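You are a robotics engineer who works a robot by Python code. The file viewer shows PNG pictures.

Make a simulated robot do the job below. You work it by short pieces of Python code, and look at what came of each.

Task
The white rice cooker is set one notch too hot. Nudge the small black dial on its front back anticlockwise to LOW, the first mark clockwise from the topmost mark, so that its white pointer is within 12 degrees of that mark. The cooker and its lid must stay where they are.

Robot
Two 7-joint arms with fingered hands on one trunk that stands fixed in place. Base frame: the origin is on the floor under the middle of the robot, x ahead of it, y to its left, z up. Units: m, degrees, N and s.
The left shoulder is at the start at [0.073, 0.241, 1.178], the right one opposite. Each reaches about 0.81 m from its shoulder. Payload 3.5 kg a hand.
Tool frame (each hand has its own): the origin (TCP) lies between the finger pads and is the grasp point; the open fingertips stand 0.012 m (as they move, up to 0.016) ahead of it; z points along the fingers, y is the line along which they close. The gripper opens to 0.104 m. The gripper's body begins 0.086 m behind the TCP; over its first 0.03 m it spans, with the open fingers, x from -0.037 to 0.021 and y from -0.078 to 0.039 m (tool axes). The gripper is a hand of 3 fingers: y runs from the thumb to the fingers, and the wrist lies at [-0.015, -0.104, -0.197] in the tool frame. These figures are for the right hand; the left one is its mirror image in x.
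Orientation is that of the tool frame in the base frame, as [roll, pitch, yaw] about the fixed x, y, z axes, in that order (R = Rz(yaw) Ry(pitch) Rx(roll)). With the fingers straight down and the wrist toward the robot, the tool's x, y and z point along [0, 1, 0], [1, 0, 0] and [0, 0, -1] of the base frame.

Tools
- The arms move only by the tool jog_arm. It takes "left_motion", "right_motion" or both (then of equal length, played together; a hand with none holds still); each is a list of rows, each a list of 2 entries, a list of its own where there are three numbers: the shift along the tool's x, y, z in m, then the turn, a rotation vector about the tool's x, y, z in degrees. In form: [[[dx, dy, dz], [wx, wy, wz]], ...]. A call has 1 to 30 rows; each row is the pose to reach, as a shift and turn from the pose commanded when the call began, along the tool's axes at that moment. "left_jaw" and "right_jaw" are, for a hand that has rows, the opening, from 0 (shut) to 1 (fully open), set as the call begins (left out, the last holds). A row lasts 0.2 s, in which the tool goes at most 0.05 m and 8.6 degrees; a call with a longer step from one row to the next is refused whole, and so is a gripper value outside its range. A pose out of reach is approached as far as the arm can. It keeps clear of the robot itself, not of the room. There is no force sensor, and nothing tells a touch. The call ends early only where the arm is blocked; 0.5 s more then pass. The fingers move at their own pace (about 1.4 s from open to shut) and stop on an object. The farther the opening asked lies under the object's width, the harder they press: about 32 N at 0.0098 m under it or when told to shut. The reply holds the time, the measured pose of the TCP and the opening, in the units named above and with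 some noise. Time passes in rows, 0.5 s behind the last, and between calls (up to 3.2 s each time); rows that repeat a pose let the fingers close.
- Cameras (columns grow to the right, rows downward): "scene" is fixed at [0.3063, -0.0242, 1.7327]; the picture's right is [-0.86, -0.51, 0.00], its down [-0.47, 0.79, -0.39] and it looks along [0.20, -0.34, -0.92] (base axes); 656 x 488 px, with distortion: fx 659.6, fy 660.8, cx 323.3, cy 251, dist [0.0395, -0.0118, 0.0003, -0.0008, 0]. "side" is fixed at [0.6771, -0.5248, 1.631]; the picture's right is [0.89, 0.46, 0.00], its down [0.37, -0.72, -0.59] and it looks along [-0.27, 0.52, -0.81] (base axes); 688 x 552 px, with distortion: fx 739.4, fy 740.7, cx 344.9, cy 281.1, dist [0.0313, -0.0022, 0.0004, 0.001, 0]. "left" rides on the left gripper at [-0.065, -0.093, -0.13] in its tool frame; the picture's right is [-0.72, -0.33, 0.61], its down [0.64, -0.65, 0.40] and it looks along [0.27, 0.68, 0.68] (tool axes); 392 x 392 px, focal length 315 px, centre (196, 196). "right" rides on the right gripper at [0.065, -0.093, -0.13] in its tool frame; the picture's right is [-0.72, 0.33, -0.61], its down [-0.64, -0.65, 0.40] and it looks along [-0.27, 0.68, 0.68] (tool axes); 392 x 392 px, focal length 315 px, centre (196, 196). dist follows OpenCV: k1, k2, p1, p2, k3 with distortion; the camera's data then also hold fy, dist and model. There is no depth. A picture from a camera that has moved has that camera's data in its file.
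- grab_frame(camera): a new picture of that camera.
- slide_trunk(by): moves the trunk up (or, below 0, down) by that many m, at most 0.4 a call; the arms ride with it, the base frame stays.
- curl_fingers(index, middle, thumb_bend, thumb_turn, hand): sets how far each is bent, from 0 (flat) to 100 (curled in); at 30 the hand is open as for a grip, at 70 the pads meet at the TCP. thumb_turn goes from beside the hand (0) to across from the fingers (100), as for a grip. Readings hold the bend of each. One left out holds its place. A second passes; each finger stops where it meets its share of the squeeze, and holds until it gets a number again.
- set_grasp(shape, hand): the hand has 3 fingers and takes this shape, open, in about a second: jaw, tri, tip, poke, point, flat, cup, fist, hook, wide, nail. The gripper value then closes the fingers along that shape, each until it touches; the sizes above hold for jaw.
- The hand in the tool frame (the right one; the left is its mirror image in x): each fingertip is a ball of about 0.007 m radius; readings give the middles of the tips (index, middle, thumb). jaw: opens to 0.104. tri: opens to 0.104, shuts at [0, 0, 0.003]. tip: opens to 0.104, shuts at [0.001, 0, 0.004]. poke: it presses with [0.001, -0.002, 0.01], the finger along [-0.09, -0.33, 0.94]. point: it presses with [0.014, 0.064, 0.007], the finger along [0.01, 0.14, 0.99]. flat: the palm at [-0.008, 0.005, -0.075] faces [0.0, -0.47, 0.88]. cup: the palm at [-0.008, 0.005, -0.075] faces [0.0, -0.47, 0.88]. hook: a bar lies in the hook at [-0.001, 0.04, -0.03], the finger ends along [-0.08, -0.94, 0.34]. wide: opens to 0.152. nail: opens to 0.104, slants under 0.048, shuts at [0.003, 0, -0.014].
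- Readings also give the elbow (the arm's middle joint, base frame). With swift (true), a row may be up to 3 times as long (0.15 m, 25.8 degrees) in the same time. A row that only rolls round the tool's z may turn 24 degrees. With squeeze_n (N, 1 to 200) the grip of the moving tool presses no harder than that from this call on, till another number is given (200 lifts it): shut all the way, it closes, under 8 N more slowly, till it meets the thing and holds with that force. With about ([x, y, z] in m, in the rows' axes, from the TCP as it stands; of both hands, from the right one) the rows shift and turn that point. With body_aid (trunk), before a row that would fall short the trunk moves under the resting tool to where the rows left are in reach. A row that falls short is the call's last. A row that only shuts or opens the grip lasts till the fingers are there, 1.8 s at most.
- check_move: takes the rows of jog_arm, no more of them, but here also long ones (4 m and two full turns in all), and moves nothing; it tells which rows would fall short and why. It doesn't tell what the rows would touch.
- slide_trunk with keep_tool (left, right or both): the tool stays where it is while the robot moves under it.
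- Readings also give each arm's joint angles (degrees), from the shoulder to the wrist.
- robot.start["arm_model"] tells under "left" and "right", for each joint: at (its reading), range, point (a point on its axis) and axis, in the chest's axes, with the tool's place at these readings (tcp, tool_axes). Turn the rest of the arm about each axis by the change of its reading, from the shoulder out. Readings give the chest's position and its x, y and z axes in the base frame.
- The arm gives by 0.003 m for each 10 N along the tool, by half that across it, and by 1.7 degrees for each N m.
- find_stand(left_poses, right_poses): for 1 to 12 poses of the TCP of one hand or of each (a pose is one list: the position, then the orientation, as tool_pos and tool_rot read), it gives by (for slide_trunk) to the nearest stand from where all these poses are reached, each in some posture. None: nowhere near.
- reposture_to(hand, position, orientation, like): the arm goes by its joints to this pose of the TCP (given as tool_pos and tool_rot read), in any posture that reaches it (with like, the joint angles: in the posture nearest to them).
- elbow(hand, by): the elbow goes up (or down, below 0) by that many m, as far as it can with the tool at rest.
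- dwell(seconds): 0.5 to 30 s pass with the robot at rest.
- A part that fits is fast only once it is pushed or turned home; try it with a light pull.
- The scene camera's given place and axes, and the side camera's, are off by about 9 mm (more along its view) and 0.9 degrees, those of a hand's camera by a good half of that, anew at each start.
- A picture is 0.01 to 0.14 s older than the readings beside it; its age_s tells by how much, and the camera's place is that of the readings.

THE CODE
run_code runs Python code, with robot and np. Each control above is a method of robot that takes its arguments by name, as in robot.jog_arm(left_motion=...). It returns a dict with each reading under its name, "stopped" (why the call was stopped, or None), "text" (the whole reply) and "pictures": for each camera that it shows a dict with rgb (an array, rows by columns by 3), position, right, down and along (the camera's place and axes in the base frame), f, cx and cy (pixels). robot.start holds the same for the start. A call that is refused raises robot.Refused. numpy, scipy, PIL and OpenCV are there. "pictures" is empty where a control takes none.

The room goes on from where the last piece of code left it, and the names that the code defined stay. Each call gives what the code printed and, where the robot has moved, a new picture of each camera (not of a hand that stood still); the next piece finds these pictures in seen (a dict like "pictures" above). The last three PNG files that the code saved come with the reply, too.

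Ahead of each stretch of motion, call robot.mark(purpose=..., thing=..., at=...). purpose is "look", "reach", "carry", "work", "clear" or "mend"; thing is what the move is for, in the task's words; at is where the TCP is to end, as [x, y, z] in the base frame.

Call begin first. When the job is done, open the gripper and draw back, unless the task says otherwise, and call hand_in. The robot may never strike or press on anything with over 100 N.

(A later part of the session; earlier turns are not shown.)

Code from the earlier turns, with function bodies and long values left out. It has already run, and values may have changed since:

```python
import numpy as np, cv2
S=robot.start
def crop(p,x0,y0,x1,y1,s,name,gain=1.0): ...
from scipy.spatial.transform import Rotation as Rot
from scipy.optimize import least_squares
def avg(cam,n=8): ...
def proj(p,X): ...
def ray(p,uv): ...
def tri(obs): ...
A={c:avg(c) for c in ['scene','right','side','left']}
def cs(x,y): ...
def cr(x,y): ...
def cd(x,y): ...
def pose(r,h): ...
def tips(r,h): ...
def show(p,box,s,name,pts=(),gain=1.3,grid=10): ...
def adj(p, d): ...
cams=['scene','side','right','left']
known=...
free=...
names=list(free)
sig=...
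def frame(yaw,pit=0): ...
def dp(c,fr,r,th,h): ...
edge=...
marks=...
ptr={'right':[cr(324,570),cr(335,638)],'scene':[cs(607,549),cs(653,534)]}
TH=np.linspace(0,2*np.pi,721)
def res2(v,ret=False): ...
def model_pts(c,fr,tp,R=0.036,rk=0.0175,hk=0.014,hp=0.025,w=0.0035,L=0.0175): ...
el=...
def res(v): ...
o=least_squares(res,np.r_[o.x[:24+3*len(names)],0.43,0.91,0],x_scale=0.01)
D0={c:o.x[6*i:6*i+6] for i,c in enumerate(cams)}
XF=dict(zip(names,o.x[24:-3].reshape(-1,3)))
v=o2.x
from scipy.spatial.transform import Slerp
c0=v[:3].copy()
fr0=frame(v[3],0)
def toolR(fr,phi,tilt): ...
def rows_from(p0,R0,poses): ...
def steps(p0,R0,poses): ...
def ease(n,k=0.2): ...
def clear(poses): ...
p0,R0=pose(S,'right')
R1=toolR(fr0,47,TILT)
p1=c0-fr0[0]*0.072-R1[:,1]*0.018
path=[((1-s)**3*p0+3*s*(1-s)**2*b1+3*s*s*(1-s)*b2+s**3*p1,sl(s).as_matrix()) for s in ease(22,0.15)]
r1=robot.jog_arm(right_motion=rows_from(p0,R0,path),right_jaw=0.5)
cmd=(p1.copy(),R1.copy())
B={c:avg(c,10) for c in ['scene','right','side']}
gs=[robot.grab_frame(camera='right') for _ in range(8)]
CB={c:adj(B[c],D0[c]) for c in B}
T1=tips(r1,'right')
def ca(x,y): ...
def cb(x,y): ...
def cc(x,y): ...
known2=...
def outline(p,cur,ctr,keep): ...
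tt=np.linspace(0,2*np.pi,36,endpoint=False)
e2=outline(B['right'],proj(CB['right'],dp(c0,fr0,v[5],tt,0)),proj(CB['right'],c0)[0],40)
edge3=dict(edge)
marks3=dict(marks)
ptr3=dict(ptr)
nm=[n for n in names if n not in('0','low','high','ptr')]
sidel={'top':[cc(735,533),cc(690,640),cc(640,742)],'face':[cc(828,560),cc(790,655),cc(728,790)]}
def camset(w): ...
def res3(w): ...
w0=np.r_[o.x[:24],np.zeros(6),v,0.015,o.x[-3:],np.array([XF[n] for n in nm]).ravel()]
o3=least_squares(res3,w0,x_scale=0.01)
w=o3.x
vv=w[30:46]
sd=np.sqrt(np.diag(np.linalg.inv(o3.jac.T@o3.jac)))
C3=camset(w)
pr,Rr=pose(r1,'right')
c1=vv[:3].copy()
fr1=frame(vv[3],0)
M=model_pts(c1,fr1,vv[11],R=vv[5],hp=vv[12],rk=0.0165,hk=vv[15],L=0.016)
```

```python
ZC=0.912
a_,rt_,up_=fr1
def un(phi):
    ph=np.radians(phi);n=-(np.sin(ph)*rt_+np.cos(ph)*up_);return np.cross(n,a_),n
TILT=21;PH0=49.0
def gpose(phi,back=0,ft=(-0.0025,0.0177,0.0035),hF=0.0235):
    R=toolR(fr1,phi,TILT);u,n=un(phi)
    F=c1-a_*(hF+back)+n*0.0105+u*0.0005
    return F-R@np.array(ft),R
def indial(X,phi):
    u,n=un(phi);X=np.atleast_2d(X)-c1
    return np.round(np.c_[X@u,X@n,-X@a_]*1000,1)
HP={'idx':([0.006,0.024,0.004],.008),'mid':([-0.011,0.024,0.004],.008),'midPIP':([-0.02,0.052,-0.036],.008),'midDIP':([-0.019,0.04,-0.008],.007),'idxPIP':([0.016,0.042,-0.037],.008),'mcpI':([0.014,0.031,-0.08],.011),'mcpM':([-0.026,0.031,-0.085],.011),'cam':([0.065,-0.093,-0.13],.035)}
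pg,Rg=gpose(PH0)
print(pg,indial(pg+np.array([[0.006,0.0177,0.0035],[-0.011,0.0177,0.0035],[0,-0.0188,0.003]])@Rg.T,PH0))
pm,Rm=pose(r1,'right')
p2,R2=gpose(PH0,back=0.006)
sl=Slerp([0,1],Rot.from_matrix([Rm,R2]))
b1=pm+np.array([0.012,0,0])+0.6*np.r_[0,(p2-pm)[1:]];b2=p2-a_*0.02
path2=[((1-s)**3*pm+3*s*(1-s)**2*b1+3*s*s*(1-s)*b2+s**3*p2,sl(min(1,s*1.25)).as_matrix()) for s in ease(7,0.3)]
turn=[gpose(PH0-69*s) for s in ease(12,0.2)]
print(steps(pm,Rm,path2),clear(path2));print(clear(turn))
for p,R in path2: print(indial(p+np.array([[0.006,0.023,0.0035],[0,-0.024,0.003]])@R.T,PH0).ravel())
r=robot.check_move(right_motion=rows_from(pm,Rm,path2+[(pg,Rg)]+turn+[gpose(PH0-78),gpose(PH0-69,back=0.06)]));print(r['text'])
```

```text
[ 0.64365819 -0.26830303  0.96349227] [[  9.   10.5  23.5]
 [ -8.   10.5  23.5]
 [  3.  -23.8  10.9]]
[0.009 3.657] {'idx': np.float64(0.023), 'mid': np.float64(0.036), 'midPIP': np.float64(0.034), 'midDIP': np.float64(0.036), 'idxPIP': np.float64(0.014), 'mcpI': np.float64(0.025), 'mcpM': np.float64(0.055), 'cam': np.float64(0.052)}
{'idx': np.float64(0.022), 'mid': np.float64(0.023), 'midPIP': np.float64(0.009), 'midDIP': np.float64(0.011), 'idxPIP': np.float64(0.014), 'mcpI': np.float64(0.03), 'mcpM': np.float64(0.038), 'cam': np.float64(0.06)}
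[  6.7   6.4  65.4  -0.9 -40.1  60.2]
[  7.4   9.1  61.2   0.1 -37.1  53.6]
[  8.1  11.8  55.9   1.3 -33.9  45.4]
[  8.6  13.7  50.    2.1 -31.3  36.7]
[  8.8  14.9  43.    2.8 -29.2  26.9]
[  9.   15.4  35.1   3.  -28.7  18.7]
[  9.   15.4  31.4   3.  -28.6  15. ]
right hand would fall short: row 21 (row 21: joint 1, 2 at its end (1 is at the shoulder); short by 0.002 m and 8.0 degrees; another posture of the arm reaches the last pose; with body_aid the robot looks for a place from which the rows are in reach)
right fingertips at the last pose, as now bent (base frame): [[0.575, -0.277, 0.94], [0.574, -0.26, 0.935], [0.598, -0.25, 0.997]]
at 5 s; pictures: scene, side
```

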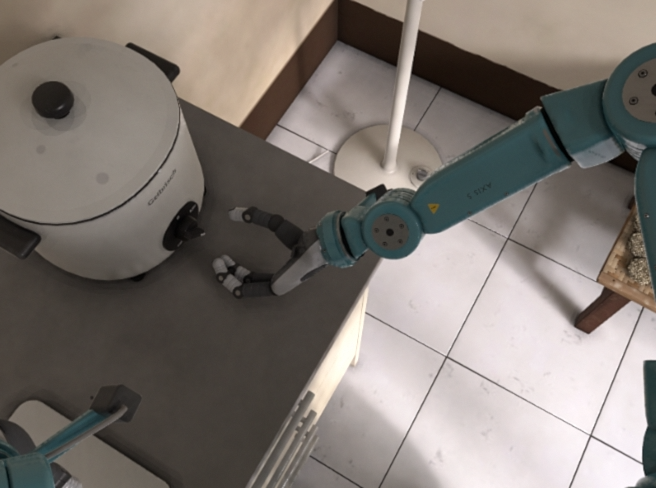

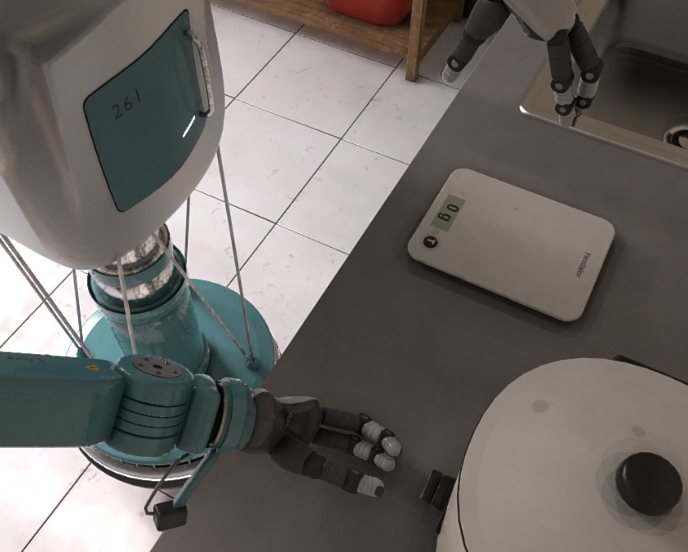

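```python
am=S['arm_model']['right']
at=np.array(am['at']);pts=np.array(am['point']);axs=np.array(am['axis']);axs/=np.linalg.norm(axs,axis=1)[:,None];rng=np.array(am['range'])
Ta=np.array(am['tool_axes']).T
def fk(q,cp,cR):
    R=np.eye(3);t=np.zeros(3);el_=None
    for i in range(7):
        Ri=Rot.from_rotvec(axs[i]*np.radians(q[i]-at[i])).as_matrix()
        if i==3: el_=R@pts[3]+t
        t=R@(pts[i]-Ri@pts[i])+t;R=R@Ri
    return cp+cR@(R@np.array(am['tcp'])+t),cR@R@Ta,cp+cR@el_
cp=np.array(r1['chest position']);cR=np.array(r1['chest axes']).T
q1=np.array(r1['right_joint angles'])
P_,R_,E_=fk(q1,cp,cR);print(P_,pm,np.degrees(Rot.from_matrix(R_.T@Rm).magnitude()),E_)
def ik(p,R,q0,ez=None,dz=0,wq=1e-4):
    def f(q):
        P_,R_,E_=fk(q,cp+[0,0,dz],cR)
        r=np.r_[(P_-p)*100,Rot.from_matrix(R_.T@R).as_rotvec()*20,(q-q0)*wq*10]
        if ez is not None: r=np.r_[r,(E_[2]-dz-ez)*10]
        return r
    s=least_squares(f,np.clip(q0,rng[:,0]+.01,rng[:,1]-.01),bounds=(rng[:,0],rng[:,1]));return s.x,np.linalg.norm(s.fun[:6]),fk(s.x,cp+[0,0,dz],cR)[2]
q=q1
for ph in (49,35,20,5,-10,-20,-30):
    q,e,E=ik(*gpose(ph),q);print(ph,np.round(q),round(e,3),np.round(E,3))
for ez in (1.25,1.2,1.15,1.1,1.05):
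    print('ez',ez);q=q1
    for ph in (49,35,20,5,-10,-20,-30):
        q,e,E=ik(*gpose(ph),q,ez);print(ph,np.round(q),round(e,3),np.round(E,3))
```

```text
[ 0.59478876 -0.27315425  0.97271232] [ 0.5958 -0.274   0.9731] 0.07209920670595722 [ 0.23075154 -0.49283406  1.2326344 ]
49 [-66. 125.  49.  88. -11.  21. -15.] 0.001 [ 0.263 -0.474  1.211]
35 [-52. 136.  30.  92. -14.  13.  -8.] 0.0 [ 0.283 -0.439  1.269]
20 [-46. 147.  22.  96. -57.  10.  38.] 0.003 [ 0.298 -0.396  1.307]
5 [-49. 147.  32.  97. -98.  29.  70.] 0.001 [ 0.306 -0.392  1.297]
-10 [ -57.  147.   45.   97. -111.   51.   71.] 0.0 [ 0.321 -0.387  1.269]
-20 [ -65.  147.   56.   96. -119.   67.   68.] 0.0 [ 0.332 -0.385  1.237]
-30 [ -66.  147.   56.   99. -124.   73.   66.] 1.591 [ 0.333 -0.384  1.233]
ez 1.25
49 [-56. 133.  29.  88.  27.  22. -44.] 0.002 [ 0.279 -0.45   1.249]
35 [-56. 132.  37.  92. -37.  15.  12.] 0.003 [ 0.276 -0.452  1.251]
20 [-57. 133.  45.  96. -88.  27.  54.] 0.001 [ 0.284 -0.445  1.25 ]
5 [ -59.  138.   50.   97. -105.   42.   65.] 0.0 [ 0.3   -0.427  1.25 ]
-10 [ -61.  144.   52.   97. -113.   56.   69.] 0.0 [ 0.32 -0.4   1.25]
-20 [ -65.  147.   56.   96. -119.   67.   68.] 0.027 [ 0.332 -0.385  1.238]
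-30 [ -66.  147.   56.   99. -124.   73.   66.] 1.591 [ 0.333 -0.384  1.233]
ez 1.2
49 [-66. 125.  49.  88. -11.  21. -15.] 0.003 [ 0.263 -0.474  1.211]
35 [-66. 126.  55.  92. -64.  23.  31.] 0.004 [ 0.266 -0.471  1.214]
20 [-66. 129.  59.  96. -94.  34.  54.] 0.005 [ 0.278 -0.459  1.219]
5 [ -66.  134.   60.   97. -108.   48.   63.] 0.006 [ 0.297 -0.439  1.225]
-10 [ -66.  141.   59.   97. -116.   60.   66.] 0.007 [ 0.318 -0.41   1.23 ]
-20 [ -66.  146.   57.   96. -119.   68.   67.] 0.007 [ 0.332 -0.387  1.233]
-30 [ -66.  147.   56.   99. -124.   73.   66.] 1.591 [ 0.333 -0.384  1.233]
ez 1.15
49 [-66. 125.  49.  88. -11.  21. -15.] 0.015 [ 0.263 -0.474  1.211]
35 [-66. 126.  55.  92. -64.  23.  31.] 0.017 [ 0.265 -0.471  1.214]
20 [-66. 129.  59.  96. -94.  34.  54.] 0.018 [ 0.278 -0.459  1.219]
5 [ -66.  134.   60.   97. -108.   48.   63.] 0.019 [ 0.297 -0.439  1.225]
-10 [ -66.  141.   59.   97. -116.   60.   66.] 0.018 [ 0.318 -0.41   1.23 ]
-20 [ -66.  146.   57.   96. -119.   67.   67.] 0.016 [ 0.332 -0.387  1.233]
-30 [ -66.  147.   56.   99. -124.   73.   66.] 1.591 [ 0.333 -0.384  1.233]
ez 1.1
49 [-66. 125.  49.  88. -11.  21. -15.] 0.027 [ 0.263 -0.474  1.211]
35 [-66. 126.  55.  92. -64.  23.  31.] 0.03 [ 0.265 -0.471  1.214]
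20 [-66. 129.  59.  96. -94.  34.  54.] 0.032 [ 0.278 -0.46   1.219]
5 [ -66.  134.   60.   97. -108.   48.   63.] 0.032 [ 0.296 -0.439  1.225]
-10 [ -66.  141.   59.   97. -116.   60.   66.] 0.03 [ 0.318 -0.41   1.23 ]
-20 [ -66.  146.   57.   96. -119.   67.   67.] 0.026 [ 0.332 -0.387  1.233]
-30 [ -66.  147.   56.   99. -124.   73.   66.] 1.591 [ 0.333 -0.384  1.233]
ez 1.05
49 [-66. 125.  49.  88. -11.  21. -15.] 0.04 [ 0.263 -0.474  1.211]
35 [-66. 126.  55.  92. -64.  23.  31.] 0.043 [ 0.265 -0.471  1.214]
20 [-66. 129.  59.  96. -94.  34.  54.] 0.045 [ 0.278 -0.46   1.219]
5 [ -66.  134.   60.   97. -108.   48.   63.] 0.045 [ 0.296 -0.439  1.225]
-10 [ -66.  141.   59.   97. -116.   60.   66.] 0.041 [ 0.318 -0.41   1.23 ]
-20 [ -66.  146.   57.   96. -119.   67.   67.] 0.036 [ 0.332 -0.387  1.233]
-30 [ -66.  147.   56.   99. -124.   73.   66.] 1.591 [ 0.333 -0.384  1.233]
at 5 s; pictures: none, as the robot has not moved
```

```python
def toolR2(phi,tx,ty):
    return toolR(fr1,phi,tx)@Rot.from_euler('y',ty,degrees=True).as_matrix()
def gp2(phi,tx,ty,back=0,ft=(-0.0025,0.0177,0.0035),hF=0.0235):
    R=toolR2(phi,tx,ty);u,n=un(phi)
    F=c1-a_*(hF+back)+n*0.0105+u*0.0005
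    return F-R@np.array(ft),R
for dz in (0,0.05,0.1,0.15,-0.05,-0.1):
  for tx,ty in ((21,0),(21,6),(21,-6),(17,0)):
    q=q1;last=None;j6=[]
    for ph in range(49,-60,-4):
        q,e,E=ik(*gp2(ph,tx,ty),q,dz=dz)
        if e>0.05: break
        last=ph;j6.append(abs(q[5]))
    print(dz,tx,ty,'last',last,'min|J6|',np.round(min(j6)) if j6 else None,np.round(q))
```

```text
0 21 0 last -19 min|J6| 8.0 [ -66.  147.   57.   97. -121.   69.   67.]
0 21 6 last -11 min|J6| 9.0 [ -66.  147.   57.   96. -119.   68.   74.]
0 21 -6 last -27 min|J6| 8.0 [ -66.  147.   57.   97. -121.   71.   60.]
0 17 0 last -23 min|J6| 1.0 [ -66.  147.   55.  100.   53.  -70. -109.]
0.05 21 0 last -11 min|J6| 4.0 [ -66.  147.   48.   96. -121.   54.   74.]
0.05 21 6 last -3 min|J6| 4.0 [ -66.  147.   48.   95. -119.   53.   81.]
0.05 21 -6 last -15 min|J6| 4.0 [ -66.  147.   48.   95. -120.   54.   67.]
0.05 17 0 last -11 min|J6| 4.0 [-66. 147.  46.  98.  52. -54. -99.]
0.1 21 0 last None min|J6| None [ -66.  147.   14.   81. -109.  -34.  100.]
0.1 21 6 last 33 min|J6| 6.0 [ -63.  147.   25.   88. -164.   -1.  147.]
0.1 21 -6 last None min|J6| None [ -66.  147.   12.   81. -107.  -39.   95.]
0.1 17 0 last None min|J6| None [-66. 147.  14.  84. -97. -33.  89.]
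0.15 21 0 last None min|J6| None [ -66.  147.   14.   85. -103.  -29.   94.]
0.15 21 6 last None min|J6| None [ -66.  147.   16.   85. -105.  -24.   99.]
0.15 21 -6 last None min|J6| None [ -66.  147.   12.   84. -103.  -33.   90.]
0.15 17 0 last None min|J6| None [-66. 147.  14.  87. -93. -29.  85.]
-0.05 21 0 last -27 min|J6| 15.0 [ -66.  147.   65.   97. -122.   82.   60.]
-0.05 21 6 last -19 min|J6| 15.0 [ -66.  147.   65.   97. -120.   81.   67.]
-0.05 21 -6 last -31 min|J6| 14.0 [ -66.  147.   65.   96. -121.   82.   53.]
-0.05 17 0 last -31 min|J6| 6.0 [ -66.  147.   62.  100. -128.   83.   62.]
-0.1 21 0 last -31 min|J6| 22.0 [ -66.  147.   73.   97. -123.   91.   53.]
-0.1 21 6 last -23 min|J6| 22.0 [ -66.  147.   73.   96. -121.   90.   60.]
-0.1 21 -6 last -39 min|J6| 22.0 [ -66.  147.   72.   97. -124.   93.   46.]
-0.1 17 0 last -35 min|J6| 14.0 [ -66.  147.   70.  100. -128.   92.   55.]
at 5 s; pictures: none, as the robot has not moved
```

```python
TX,TY=20,-6
G=lambda phi,back=0,**k: gp2(phi,TX,TY,back,hF=0.024,**k)
pg,Rg=G(PH0)
print(pg,indial(pg+np.array([[0.006,0.0177,0.0037],[-0.011,0.0177,0.003],[0,-0.0188,0.003]])@Rg.T,PH0))
p2,R2=G(PH0,0.008)
sl=Slerp([0,1],Rot.from_matrix([Rm,R2]))
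b1=pm+np.array([0.012,0,0])+0.6*np.r_[0,(p2-pm)[1:]];b2=p2-a_*0.02
path2=[((1-s)**3*pm+3*s*(1-s)**2*b1+3*s*s*(1-s)*b2+s**3*p2,sl(min(1,s*1.15)).as_matrix()) for s in ease(7,0.3)]
turn=[G(PH0-69*s) for s in ease(12,0.2)]
print(steps(pm,Rm,path2),clear(path2));print(clear(turn))
for p,R in path2: print(indial(p+np.array([[0.006,0.023,0.0035],[0,-0.024,0.003]])@R.T,PH0).ravel())
r=robot.check_move(right_motion=rows_from(pm,Rm,path2+[(pg,Rg)]+turn+[G(PH0-73),G(PH0-76),G(PH0-79),G(PH0-69,0.06)]));print(r['text'])
```

```text
[ 0.64311136 -0.26850105  0.96319699] [[  8.9  10.9  23. ]
 [ -7.9  10.   25.3]
 [  3.  -23.9  11.7]]
[0.008 3.523] {'idx': np.float64(0.023), 'mid': np.float64(0.036), 'midPIP': np.float64(0.032), 'midDIP': np.float64(0.035), 'idxPIP': np.float64(0.01), 'mcpI': np.float64(0.022), 'mcpM': np.float64(0.053), 'cam': np.float64(0.042)}
{'idx': np.float64(0.022), 'mid': np.float64(0.023), 'midPIP': np.float64(0.01), 'midDIP': np.float64(0.012), 'idxPIP': np.float64(0.01), 'mcpI': np.float64(0.023), 'mcpM': np.float64(0.041), 'cam': np.float64(0.048)}
[  6.7   6.4  65.3  -0.9 -40.1  60.3]
[  7.4   9.1  61.1   0.2 -37.2  54.1]
[  8.1  11.9  56.1   1.4 -34.1  46.8]
[  8.6  14.   50.6   2.2 -31.5  38.9]
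[  8.8  15.3  43.9   2.8 -29.6  29.9]
[  8.9  15.7  36.7   3.  -28.8  21.6]
[  9.   15.8  33.    3.  -28.8  18. ]
every row is in reach
right fingertips at the last pose, as now bent (base frame): [[0.575, -0.277, 0.94], [0.573, -0.26, 0.935], [0.597, -0.25, 0.997]]
at 5 s; pictures: scene, side
```

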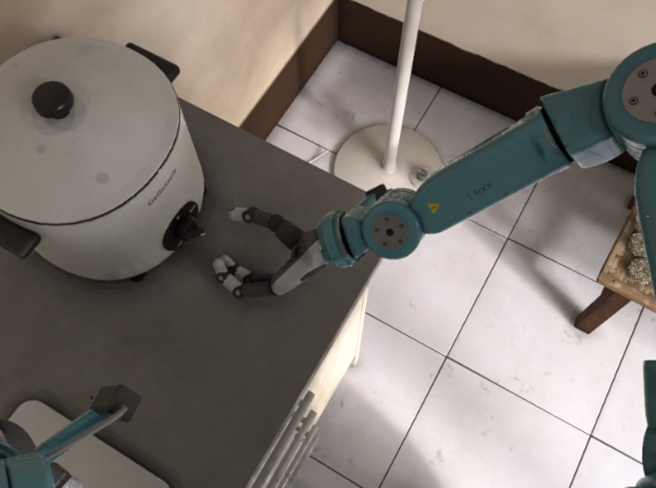

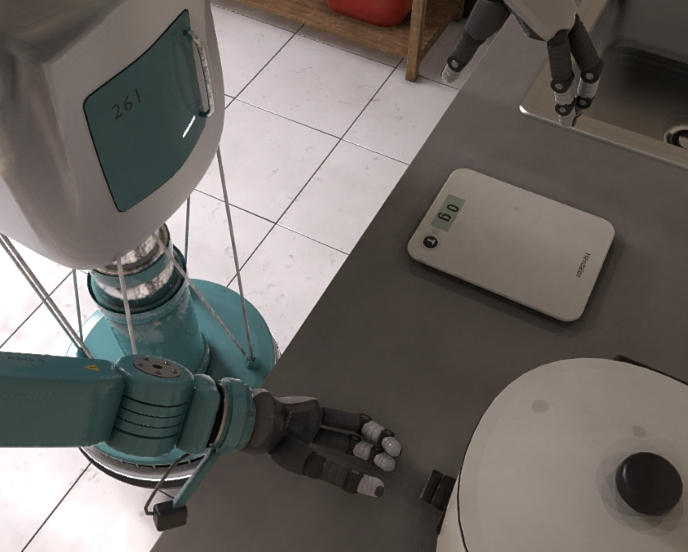

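```python
def camM(p):
    U,_,Vt=np.linalg.svd(np.c_[p['right'],p['down'],p['along']]);return U@Vt
Rtc=R0.T@camM(A['right']);ptc=R0.T@(A['right']['position']-p0)
def settled(p):
    R=camM(p)@Rtc.T;return p['position']-R@ptc,R
ps,Rs=settled(B['right']);print(ptc,ps,pm,cmd[0],Rot.from_matrix(Rs).as_euler('xyz',degrees=True))
robot.mark(purpose="reach",thing="the small black dial",at=[float(x) for x in pg])
r2=robot.jog_arm(right_motion=rows_from(ps,Rs,path2),right_jaw=0.32)
print(r2['text']);print(p2,Rot.from_matrix(R2).as_euler('xyz',degrees=True))
E={c:avg(c,10) for c in ['scene','right','side']}
ps2,Rs2=settled(E['right']);print(ps2,Rot.from_matrix(Rs2).as_euler('xyz',degrees=True))
T2=ps2+np.array(r2['right_fingertips'])@Rs2.T;print(indial(T2,PH0),indial(tips(r2,'right'),PH0))
def cal(p,c): return adj(p,w[6*cams.index(c):6*cams.index(c)+6])
CE={c:cal(E[c],c) for c in E}
show(E['right'],(110,190,260,340),6,'a.png',np.vstack([proj(CE['right'],M),proj(CE['right'],T2)]),2.5)
show(E['scene'],(155,185,265,295),8,'b.png',proj(CE['scene'],T2),2)
show(E['side'],(370,425,480,540),8,'c.png',proj(CE['side'],T2),2);
```

```text
[ 0.0639 -0.0933 -0.1305] [ 0.594753   -0.27466433  0.97242591] [ 0.5958 -0.274   0.9731] [ 0.59416495 -0.27273814  0.97257777] [-96.6281866   46.65824713 -91.22925018]
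time: 6.8
left_tool_pos: [0.5664, 0.0318, 1.1841]
left_tool_rot: [-180.0, 0.0, 90.0]
left_finger_gap: 0.1034
left_shape: jaw
left_bend: [30.0, 30.0, 30.0, 97.0]
left_fingertips: [[-0.0061, 0.0583, 0.003], [0.0111, 0.0588, 0.0042], [0.0002, -0.0596, 0.0018]]
left_joint angles: [97.7, 2.8, -45.2, 80.7, 40.0, -115.3, 49.9]
left_elbow: [0.3781, 0.2353, 1.193]
right_tool_pos: [0.6348, -0.2656, 0.9642]
right_tool_rot: [-103.5, 51.2, -81.1]
right_finger_gap: 0.0326
right_shape: jaw
right_bend: [57.0, 57.0, 57.0, 100.0]
right_fingertips: [[0.0062, 0.0238, 0.0039], [-0.0115, 0.0238, 0.004], [-0.0002, -0.0249, 0.0032]]
right_joint angles: [-64.0, 125.1, 42.3, 89.0, 14.9, 22.5, -43.0]
right_elbow: [0.2601, -0.4777, 1.2135]
right joints allow a turn about the tool's z of: [50.0, -50.0]
trunk travel left (down, up): [-0.275, 0.479]
chest position: [0.0539, 0.0001, 1.18]
chest axes: [[0.9888, 0.0, -0.1494], [0.0, 1.0, 0.0], [0.1494, 0.0, 0.9888]]
[ 0.63511137 -0.26851453  0.96319699] [-103.1709475    50.71715927  -80.97875777]
[ 0.63584694 -0.26901755  0.96225167] [-103.3560568    51.08149644  -81.124739  ]
[[ 10.   16.9  32.2]
 [ -7.6  16.2  33.8]
 [  4.  -29.3  16.7]] [[  6.2  18.2  33.3]
 [-11.4  17.5  34.9]
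 [  0.3 -28.   17.7]]
at 7 s; pictures: scene, right, side, a.png, b.png, c.png
```

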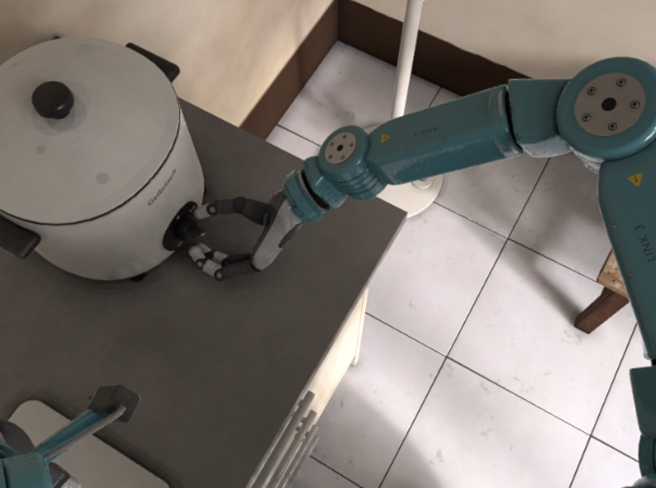

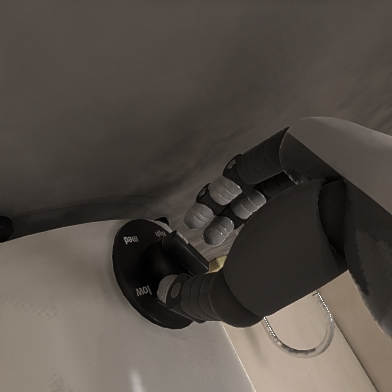

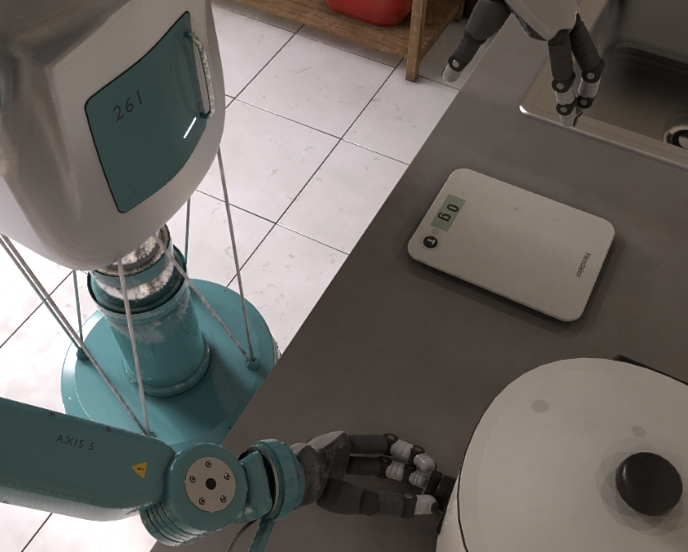

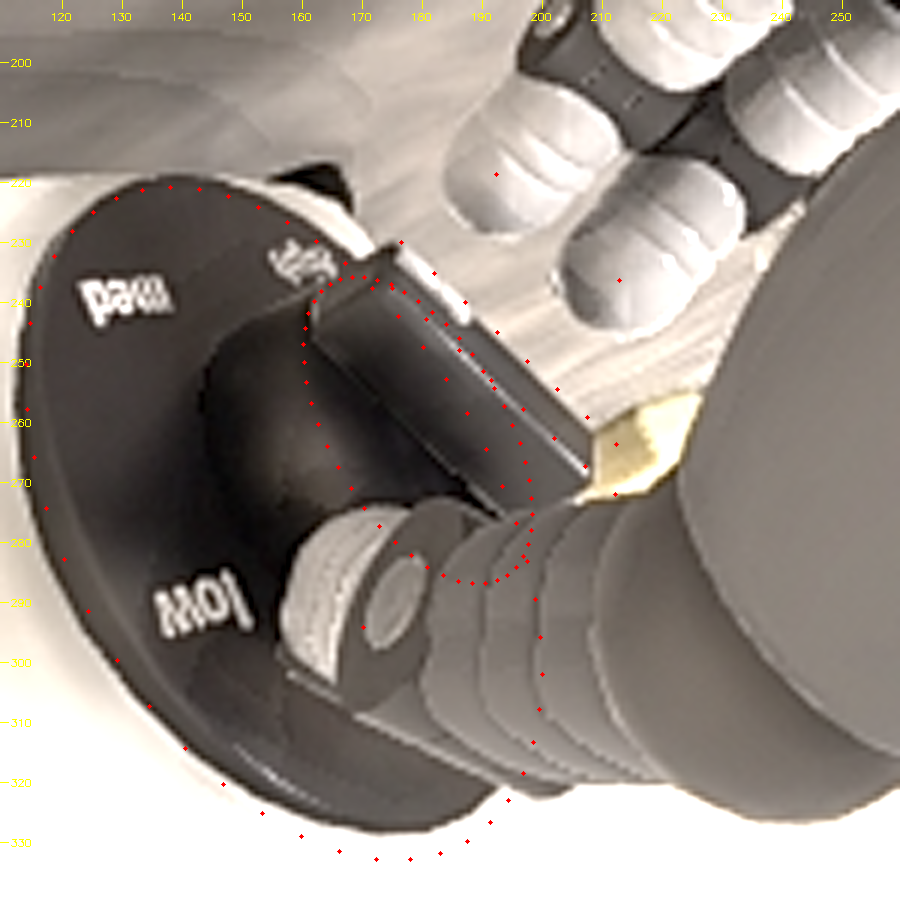

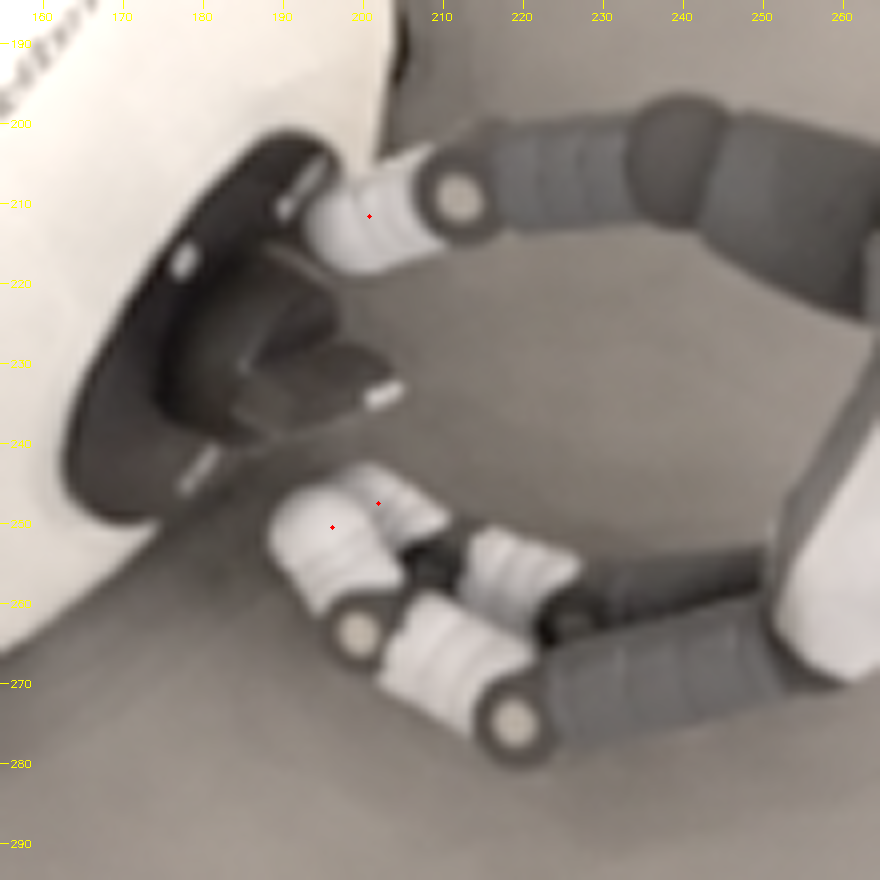

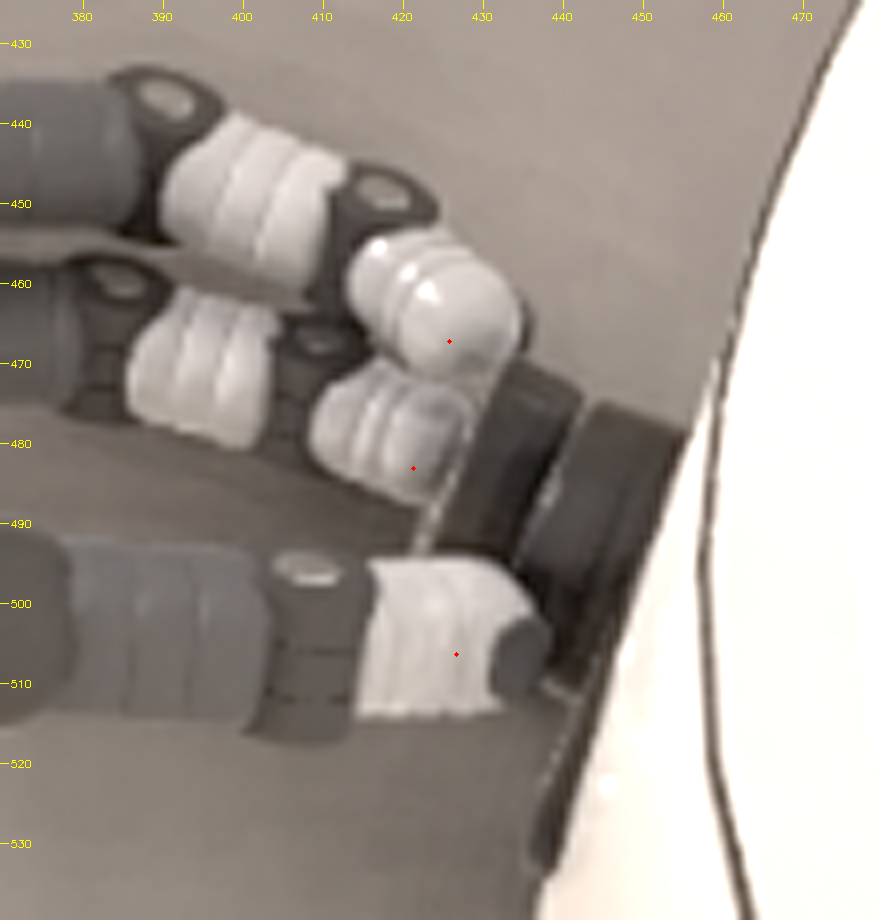

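```python
print([np.round(robot.grab_frame(camera='right')['pictures']['right']['position'],4) for _ in range(4)])
def cb2(x,y): return (155+(x+.5)/8-.5,185+(y+.5)/8-.5)
def cc2(x,y): return (370+(x+.5)/8-.5,425+(y+.5)/8-.5)
def ca2(x,y): return (110+(x+.5)/6-.5,190+(y+.5)/6-.5)
for n,a,b in [('idx',cb2(364,510),cc2(424,446)),('mid',cb2(317,534),cc2(464,322)),('th',cb2(357,223),cc2(478,625)),('midPIP',cb2(515,722),cc2(166,99)),('midDIP',cb2(358,633),cc2(382,190)),('thIP',cb2(459,199),cc2(307,570))]:
    X,e=tri([(CE['scene'],a),(CE['side'],b)]);print(n,indial(X,PH0),np.round(X,4),e)
# hand pose from all three pictures
ft=np.array(r2['right_fingertips'])
hj={'midPIP':None}
e3=outline(E['right'],proj(CE['right'],dp(c1,fr1,vv[5],tt,0)),proj(CE['right'],c1)[0],40);print(len(e3))
obsT=[('scene',0,cb2(364,510),1),('scene',1,cb2(317,534),.7),('scene',2,cb2(357,223),.8),('side',0,cc2(424,446),.8),('side',1,cc2(464,322),.7),('side',2,cc2(478,625),1.2)]
Rtc_n=Rr.T@camM(B['right']);print(Rr.T@(B['right']['position']-pr))
pB,RB=pose(r1,'right')
camT_p=RB.T@(C3['right2']['position']-pB);camT_R=RB.T@camM(C3['right2'])   # camera in the tool frame, as fitted with the tips
def handcam(p,R):
    q=dict(E['right']);q['position']=p+R@camT_p;q['right'],q['down'],q['along']=(R@camT_R).T;return q
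def res4(x):
    p=ps2+x[:3];R=Rot.from_rotvec(x[3:]).as_matrix()@Rs2;r=list(x[3:]/0.004)
    for c,i,uv,s in obsT: r+=list((proj(CE[c],p+R@ft[i])[0]-uv)/s)
    cam=handcam(p,R);cur=proj(cam,dp(c1,fr1,vv[5],TH,0))
    for q in e3:
        i=np.argmin(np.linalg.norm(cur[:-1]-q,axis=1));t=cur[i+1]-cur[i];t/=np.linalg.norm(t)
        r.append((t[0]*(q-cur[i])[1]-t[1]*(q-cur[i])[0])/2)
    for th,q in((vv[8],ca2(202,602)),(vv[9],ca2(127,297)),(vv[10],ca2(303,263))): r+=list((proj(cam,dp(c1,fr1,vv[6],th,0))[0]-q)/1)
    for rr,q in((vv[13],ca2(467,320)),(vv[14],ca2(401,252))): r+=list((proj(cam,dp(c1,fr1,rr,vv[11],vv[12]))[0]-q)/1)
    return np.array(r)
o4=least_squares(res4,np.zeros(6),x_scale=0.001);print(np.round(o4.fun,1),o4.x)
pv=ps2+o4.x[:3];Rv=Rot.from_rotvec(o4.x[3:]).as_matrix()@Rs2
print(pv,Rot.from_matrix(Rv).as_euler('xyz',degrees=True),indial(pv+ft@Rv.T,PH0))
```

```text
[array([ 0.5524, -0.4179,  0.9885]), array([ 0.5524, -0.4179,  0.9885]), array([ 0.5524, -0.4179,  0.9885]), array([ 0.5524, -0.4179,  0.9885])]
idx [[ 7.  17.8 31.8]] [ 0.6323 -0.252   0.944 ] [array([ 0.2, -0. ]), array([ 0.2, -0. ])]
mid [[-10.3  17.3  33. ]] [ 0.631  -0.2411  0.9574] [array([ 0.1, -0. ]), array([ 0.1, -0. ])]
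th [[  0.5 -28.4  16.2]] [ 0.6479 -0.2825  0.9792] [array([-0.5,  0. ]), array([-0.6,  0.1])]
midPIP [[-14.8  27.   77.4]] [ 0.5867 -0.2309  0.9544] [array([ 0.2, -0. ]), array([ 0.2, -0. ])]
midDIP [[-17.3  25.4  48.5]] [ 0.6155 -0.2303  0.9574] [array([ 0.2, -0. ]), array([ 0.3, -0.1])]
thIP [[ -4.4 -42.6  34.2]] [ 0.6299 -0.2901  0.9922] [array([ 0.2, -0. ]), array([ 0.3, -0.1])]
13
[ 0.06469595 -0.09333623 -0.13152703]
[-0.1 -0.3 -0.4 -0.2 -0.7 -0.2 -1.  -0.6 -1.   1.1  1.   0.6  0.6 -0.3
  1.3  0.1 -0.3 -0.8 -1.2 -1.5 -1.6 -1.3 -0.8 -0.2  0.1  0.3  0.7  0.8
 -3.6  1.8 -1.8  0.8 -1.2  1.6  0.5 -0.2 -0.2  0.2] [ 0.00124737  0.00204889  0.00192465 -0.00054193 -0.001112   -0.00155164]
[ 0.63709431 -0.26696867  0.96417631] [-103.26350891   51.04099668  -81.14165572] [[  7.2  17.2  30.9]
 [-10.4  16.5  32.5]
 [  1.2 -29.   15.5]]
at 7 s; pictures: none, as the robot has not moved
```

```python
u_,n_=un(PH0)
dlt=a_*0.0062+u_*0.0015-n_*0.0007
pgv=pv+dlt
robot.mark(purpose="reach",thing="the small black dial",at=[float(x) for x in pgv])
r3=robot.jog_arm(right_motion=rows_from(pv,Rv,[(pv+0.6*dlt,Rv),(pgv,Rv)]))
r4=robot.jog_arm(right_motion=[[[0,0,0],[0,0,0]]],right_jaw=0.0,squeeze_n=14)
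print(r4['text']);print(pgv)
F={c:avg(c,8) for c in ['scene','right','side']};CF={c:cal(F[c],c) for c in F}
T4=pgv+np.array(r4['right_fingertips'])@Rv.T;print(indial(T4,PH0))
show(F['right'],(110,190,260,340),6,'a.png',np.vstack([proj(handcam(pgv,Rv),M),proj(handcam(pgv,Rv),T4)]),2.5)
show(F['scene'],(155,185,265,295),8,'b.png',proj(CF['scene'],T4),2)
show(F['side'],(370,425,480,540),8,'c.png',proj(CF['side'],T4),2);
```

```text
time: 9.2
left_tool_pos: [0.5667, 0.0325, 1.1842]
left_tool_rot: [-180.0, 0.0, 90.0]
left_finger_gap: 0.1034
left_shape: jaw
left_bend: [30.0, 30.0, 30.0, 97.0]
left_fingertips: [[-0.0061, 0.0583, 0.003], [0.0111, 0.0588, 0.0042], [0.0002, -0.0596, 0.0018]]
left_joint angles: [97.8, 2.7, -45.2, 80.6, 40.0, -115.4, 49.9]
left_elbow: [0.3755, 0.2349, 1.1918]
right_tool_pos: [0.6414, -0.2676, 0.9619]
right_tool_rot: [-103.3, 51.2, -81.2]
right_finger_gap: 0.0174
right_shape: jaw
right_bend: [65.0, 64.0, 62.0, 100.0]
right_fingertips: [[0.0062, 0.0147, 0.0033], [-0.011, 0.0148, 0.0037], [0.0003, -0.0164, 0.0023]]
right_joint angles: [-63.5, 126.7, 40.5, 87.3, 19.1, 23.6, -45.9]
right_elbow: [0.2632, -0.4702, 1.2154]
right joints allow a turn about the tool's z of: [40.0, -50.0]
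trunk travel left (down, up): [-0.275, 0.479]
chest position: [0.0543, -0.0007, 1.1796]
chest axes: [[0.9886, 0.0, -0.1503], [0.0, 1.0, -0.0001], [0.1503, 0.0001, 0.9886]]
[ 0.64329685 -0.2684706   0.96350349]
[[  8.8   7.8  22.1]
 [ -8.3   7.3  23.4]
 [  3.3 -22.   13. ]]
at 9 s; pictures: scene, right, side, a.png, b.png, c.png
```

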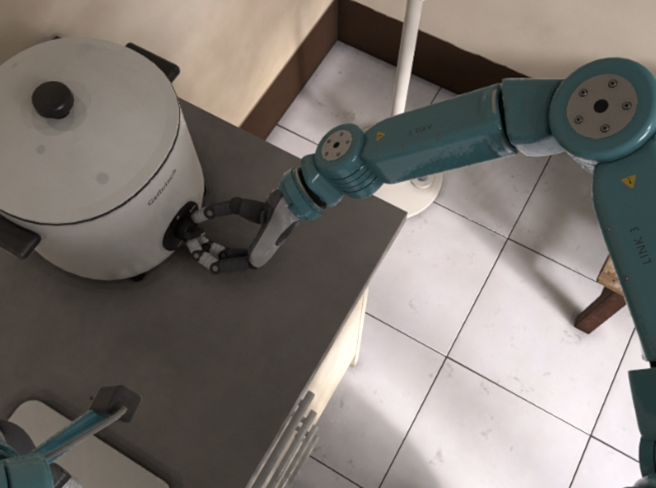

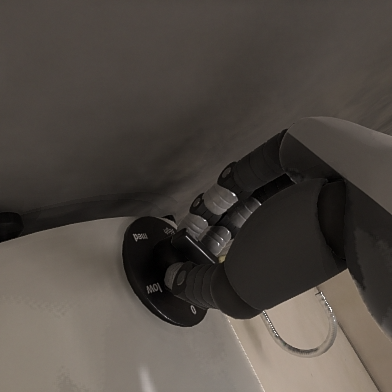

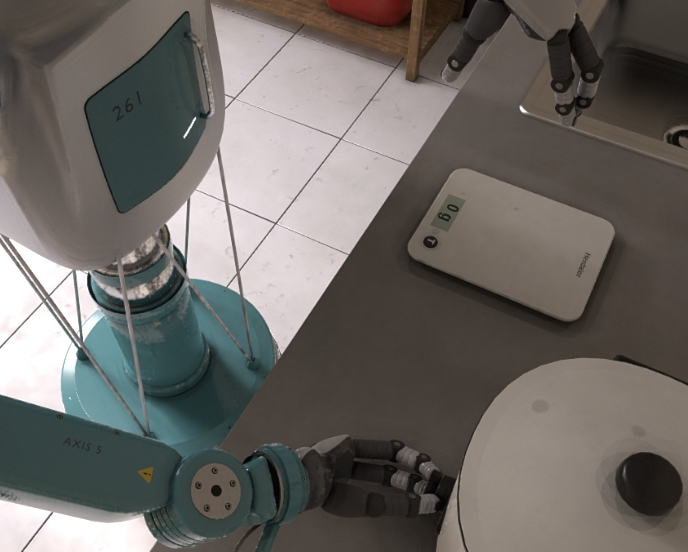

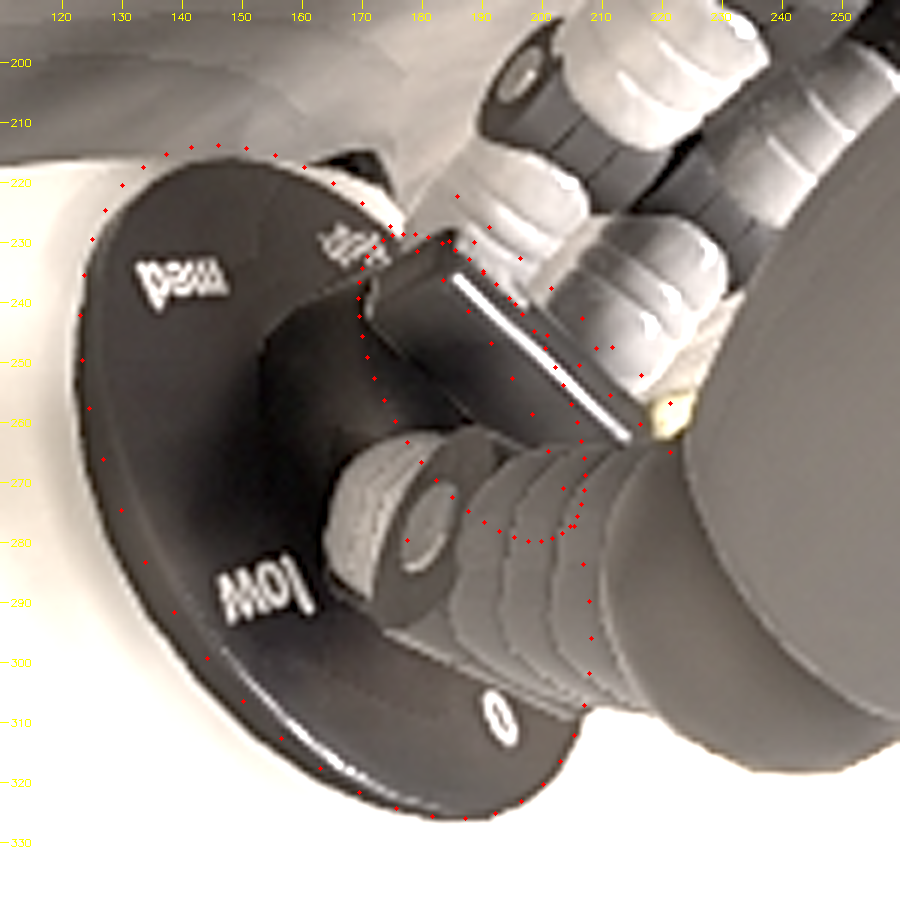

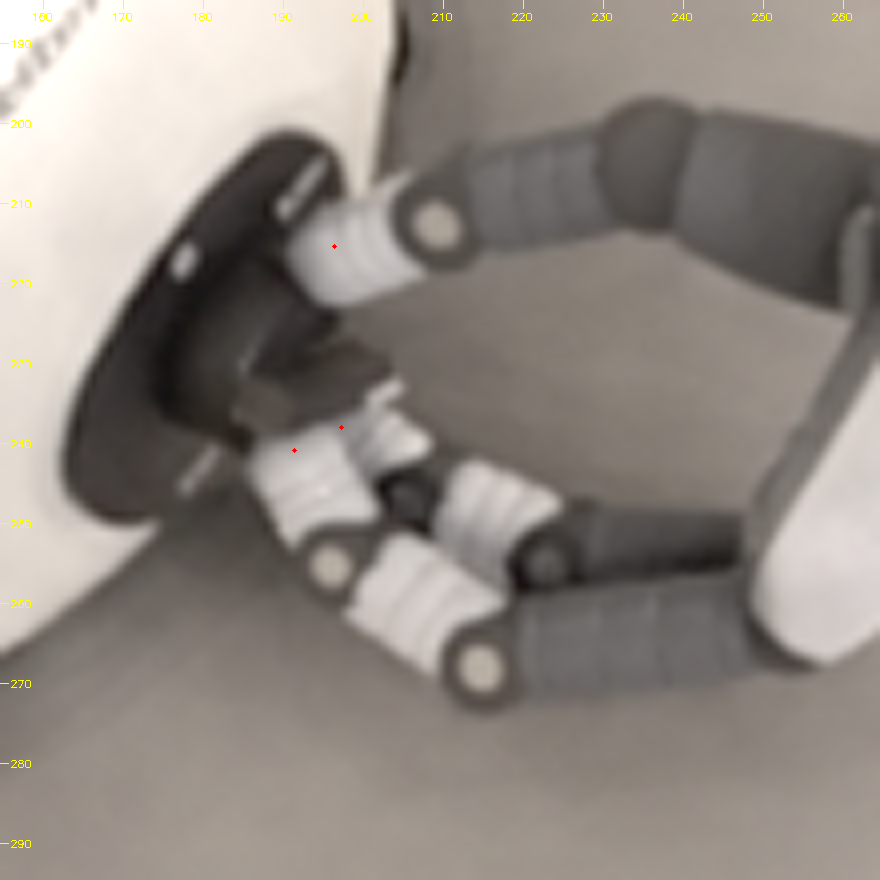

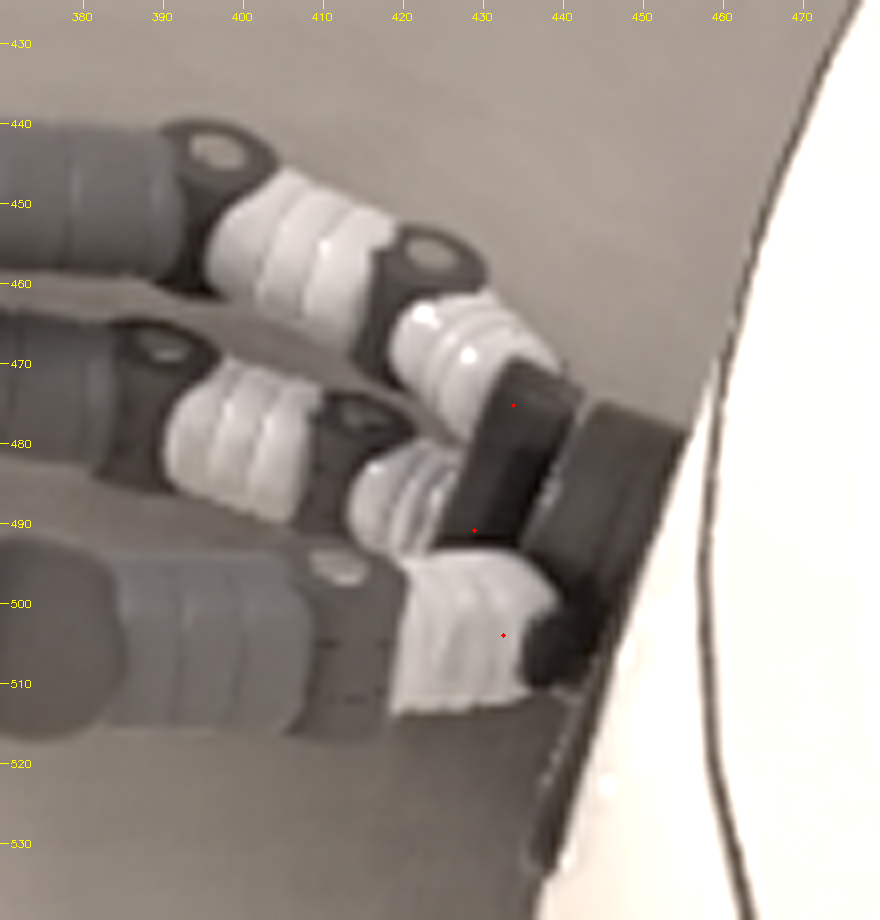

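```python
def turned(p,R,deg):
    Q=Rot.from_rotvec(a_*np.radians(deg)).as_matrix();return c1+Q@(p-c1),Q@R
turn=[turned(pgv,Rv,-69*s) for s in ease(12,0.2)]
print(steps(pgv,Rv,turn))
rows=rows_from(pgv,Rv,turn)
ck=robot.check_move(right_motion=rows);print(ck['text'])
if 'every row is in reach' in ck['text']:
    robot.mark(purpose="work",thing="the small black dial",at=[float(x) for x in turn[-1][0]])
    r5=robot.jog_arm(right_motion=rows);print(r5['text'])
    pe,Re=turn[-1];print(pe,Rot.from_matrix(Re).as_euler('xyz',degrees=True))
    H={c:avg(c,8) for c in ['scene','right','side']};CH={c:cal(H[c],c) for c in H}
    M70=model_pts(c1,fr1,np.radians(70),R=vv[5],hp=vv[12],rk=0.0165,hk=vv[15],L=0.016)
    show(H['right'],(110,190,260,340),6,'a.png',proj(handcam(pe,Re),M70),2.5)
    show(H['scene'],(155,185,265,295),8,'b.png',proj(CH['scene'],M70[96:]),2)
    show(H['side'],(370,425,480,540),8,'c.png',proj(CH['side'],M70[96:]),2)
```

```text
[1.000e-03 6.854e+00]
right hand would fall short: row 6 (row 6: joint 2 at its end (1 is at the shoulder); short by 0.001 m and 5.0 degrees; another posture of the arm reaches the last pose; with body_aid the robot looks for a place from which the rows are in reach)
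right fingertips at the last pose, as now bent (base frame): [[0.641, -0.271, 0.956], [0.639, -0.255, 0.95], [0.649, -0.256, 0.981]]
at 9 s; pictures: scene, side
```

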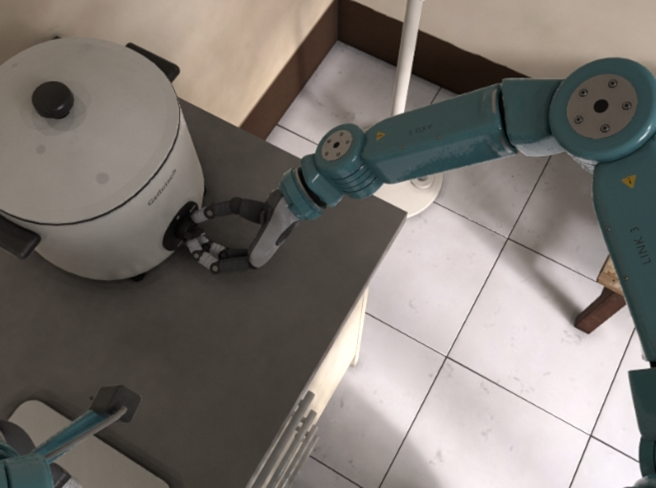

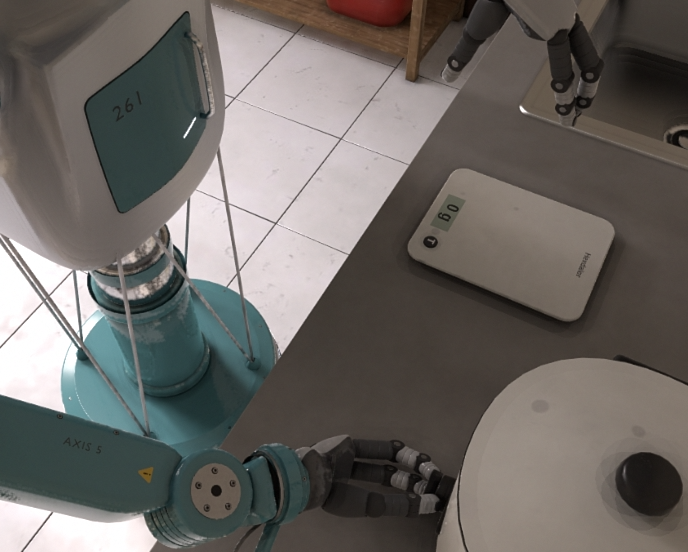

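```python
def chk(poses):
    t=robot.check_move(right_motion=rows_from(pgv,Rv,poses))['text'];return t.split('\n')[0][:150]
for n in (10,14,16,20,24,30):
    print(n,chk([turned(pgv,Rv,-69*s) for s in ease(n,0.15)]))
cp=np.array(r4['chest position']);cR=np.array(r4['chest axes']).T;q4=np.array(r4['right_joint angles'])
q=q4
for d in range(0,-75,-5):
    q,e,E_=ik(*turned(pgv,Rv,d),q);print(d,np.round(q),round(e,3),np.round(E_,3))
```

```text
10 right hand would fall short: row 5 (row 5: joint 2 at its end (1 is at the shoulder); short by 0.0 m and 3.0 degrees; another posture of the arm reach
14 right hand would fall short: row 7 (row 7: joint 2 at its end (1 is at the shoulder); short by 0.001 m and 4.0 degrees; another posture of the arm rea
16 every row is in reach
20 right hand would fall short: row 10 (row 10: joint 2 at its end (1 is at the shoulder); short by 0.0 m and 3.0 degrees; another posture of the arm rea
24 every row is in reach
30 every row is in reach
0 [-64. 127.  40.  87.  19.  24. -46.] 0.0 [ 0.268 -0.471  1.216]
-5 [-59. 129.  36.  89.  17.  20. -44.] 0.0 [ 0.272 -0.464  1.232]
-10 [-55. 132.  31.  91.  16.  17. -42.] 0.0 [ 0.276 -0.455  1.248]
-15 [-52. 136.  27.  92.  15.  14. -41.] 0.0 [ 0.282 -0.443  1.265]
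-20 [-49. 140.  23.  94.  14.  11. -39.] 0.0 [ 0.288 -0.428  1.282]
-25 [-46. 144.  19.  95.  14.   9. -38.] 0.0 [ 0.294 -0.411  1.298]
-30 [-45. 147.  18.  96.  -7.   6. -17.] 0.002 [ 0.297 -0.398  1.308]
-35 [-45. 147.  21.  97. -62.   8.  36.] 0.004 [ 0.298 -0.397  1.308]
-40 [-46. 147.  24.  98. -85.  14.  57.] 0.001 [ 0.3   -0.396  1.307]
-45 [-47. 147.  27.  98. -95.  21.  64.] 0.0 [ 0.302 -0.395  1.304]
-50 [ -48.  147.   30.   99. -101.   28.   67.] 0.0 [ 0.306 -0.393  1.299]
-55 [ -50.  147.   34.   99. -105.   35.   68.] 0.0 [ 0.31  -0.392  1.293]
-60 [ -52.  147.   38.   99. -108.   42.   67.] 0.0 [ 0.315 -0.39   1.284]
-65 [ -55.  147.   43.   99. -112.   50.   67.] 0.0 [ 0.32  -0.389  1.273]
-70 [ -59.  147.   48.   98. -115.   57.   65.] 0.0 [ 0.326 -0.388  1.26 ]
at 9 s; pictures: scene, side
```

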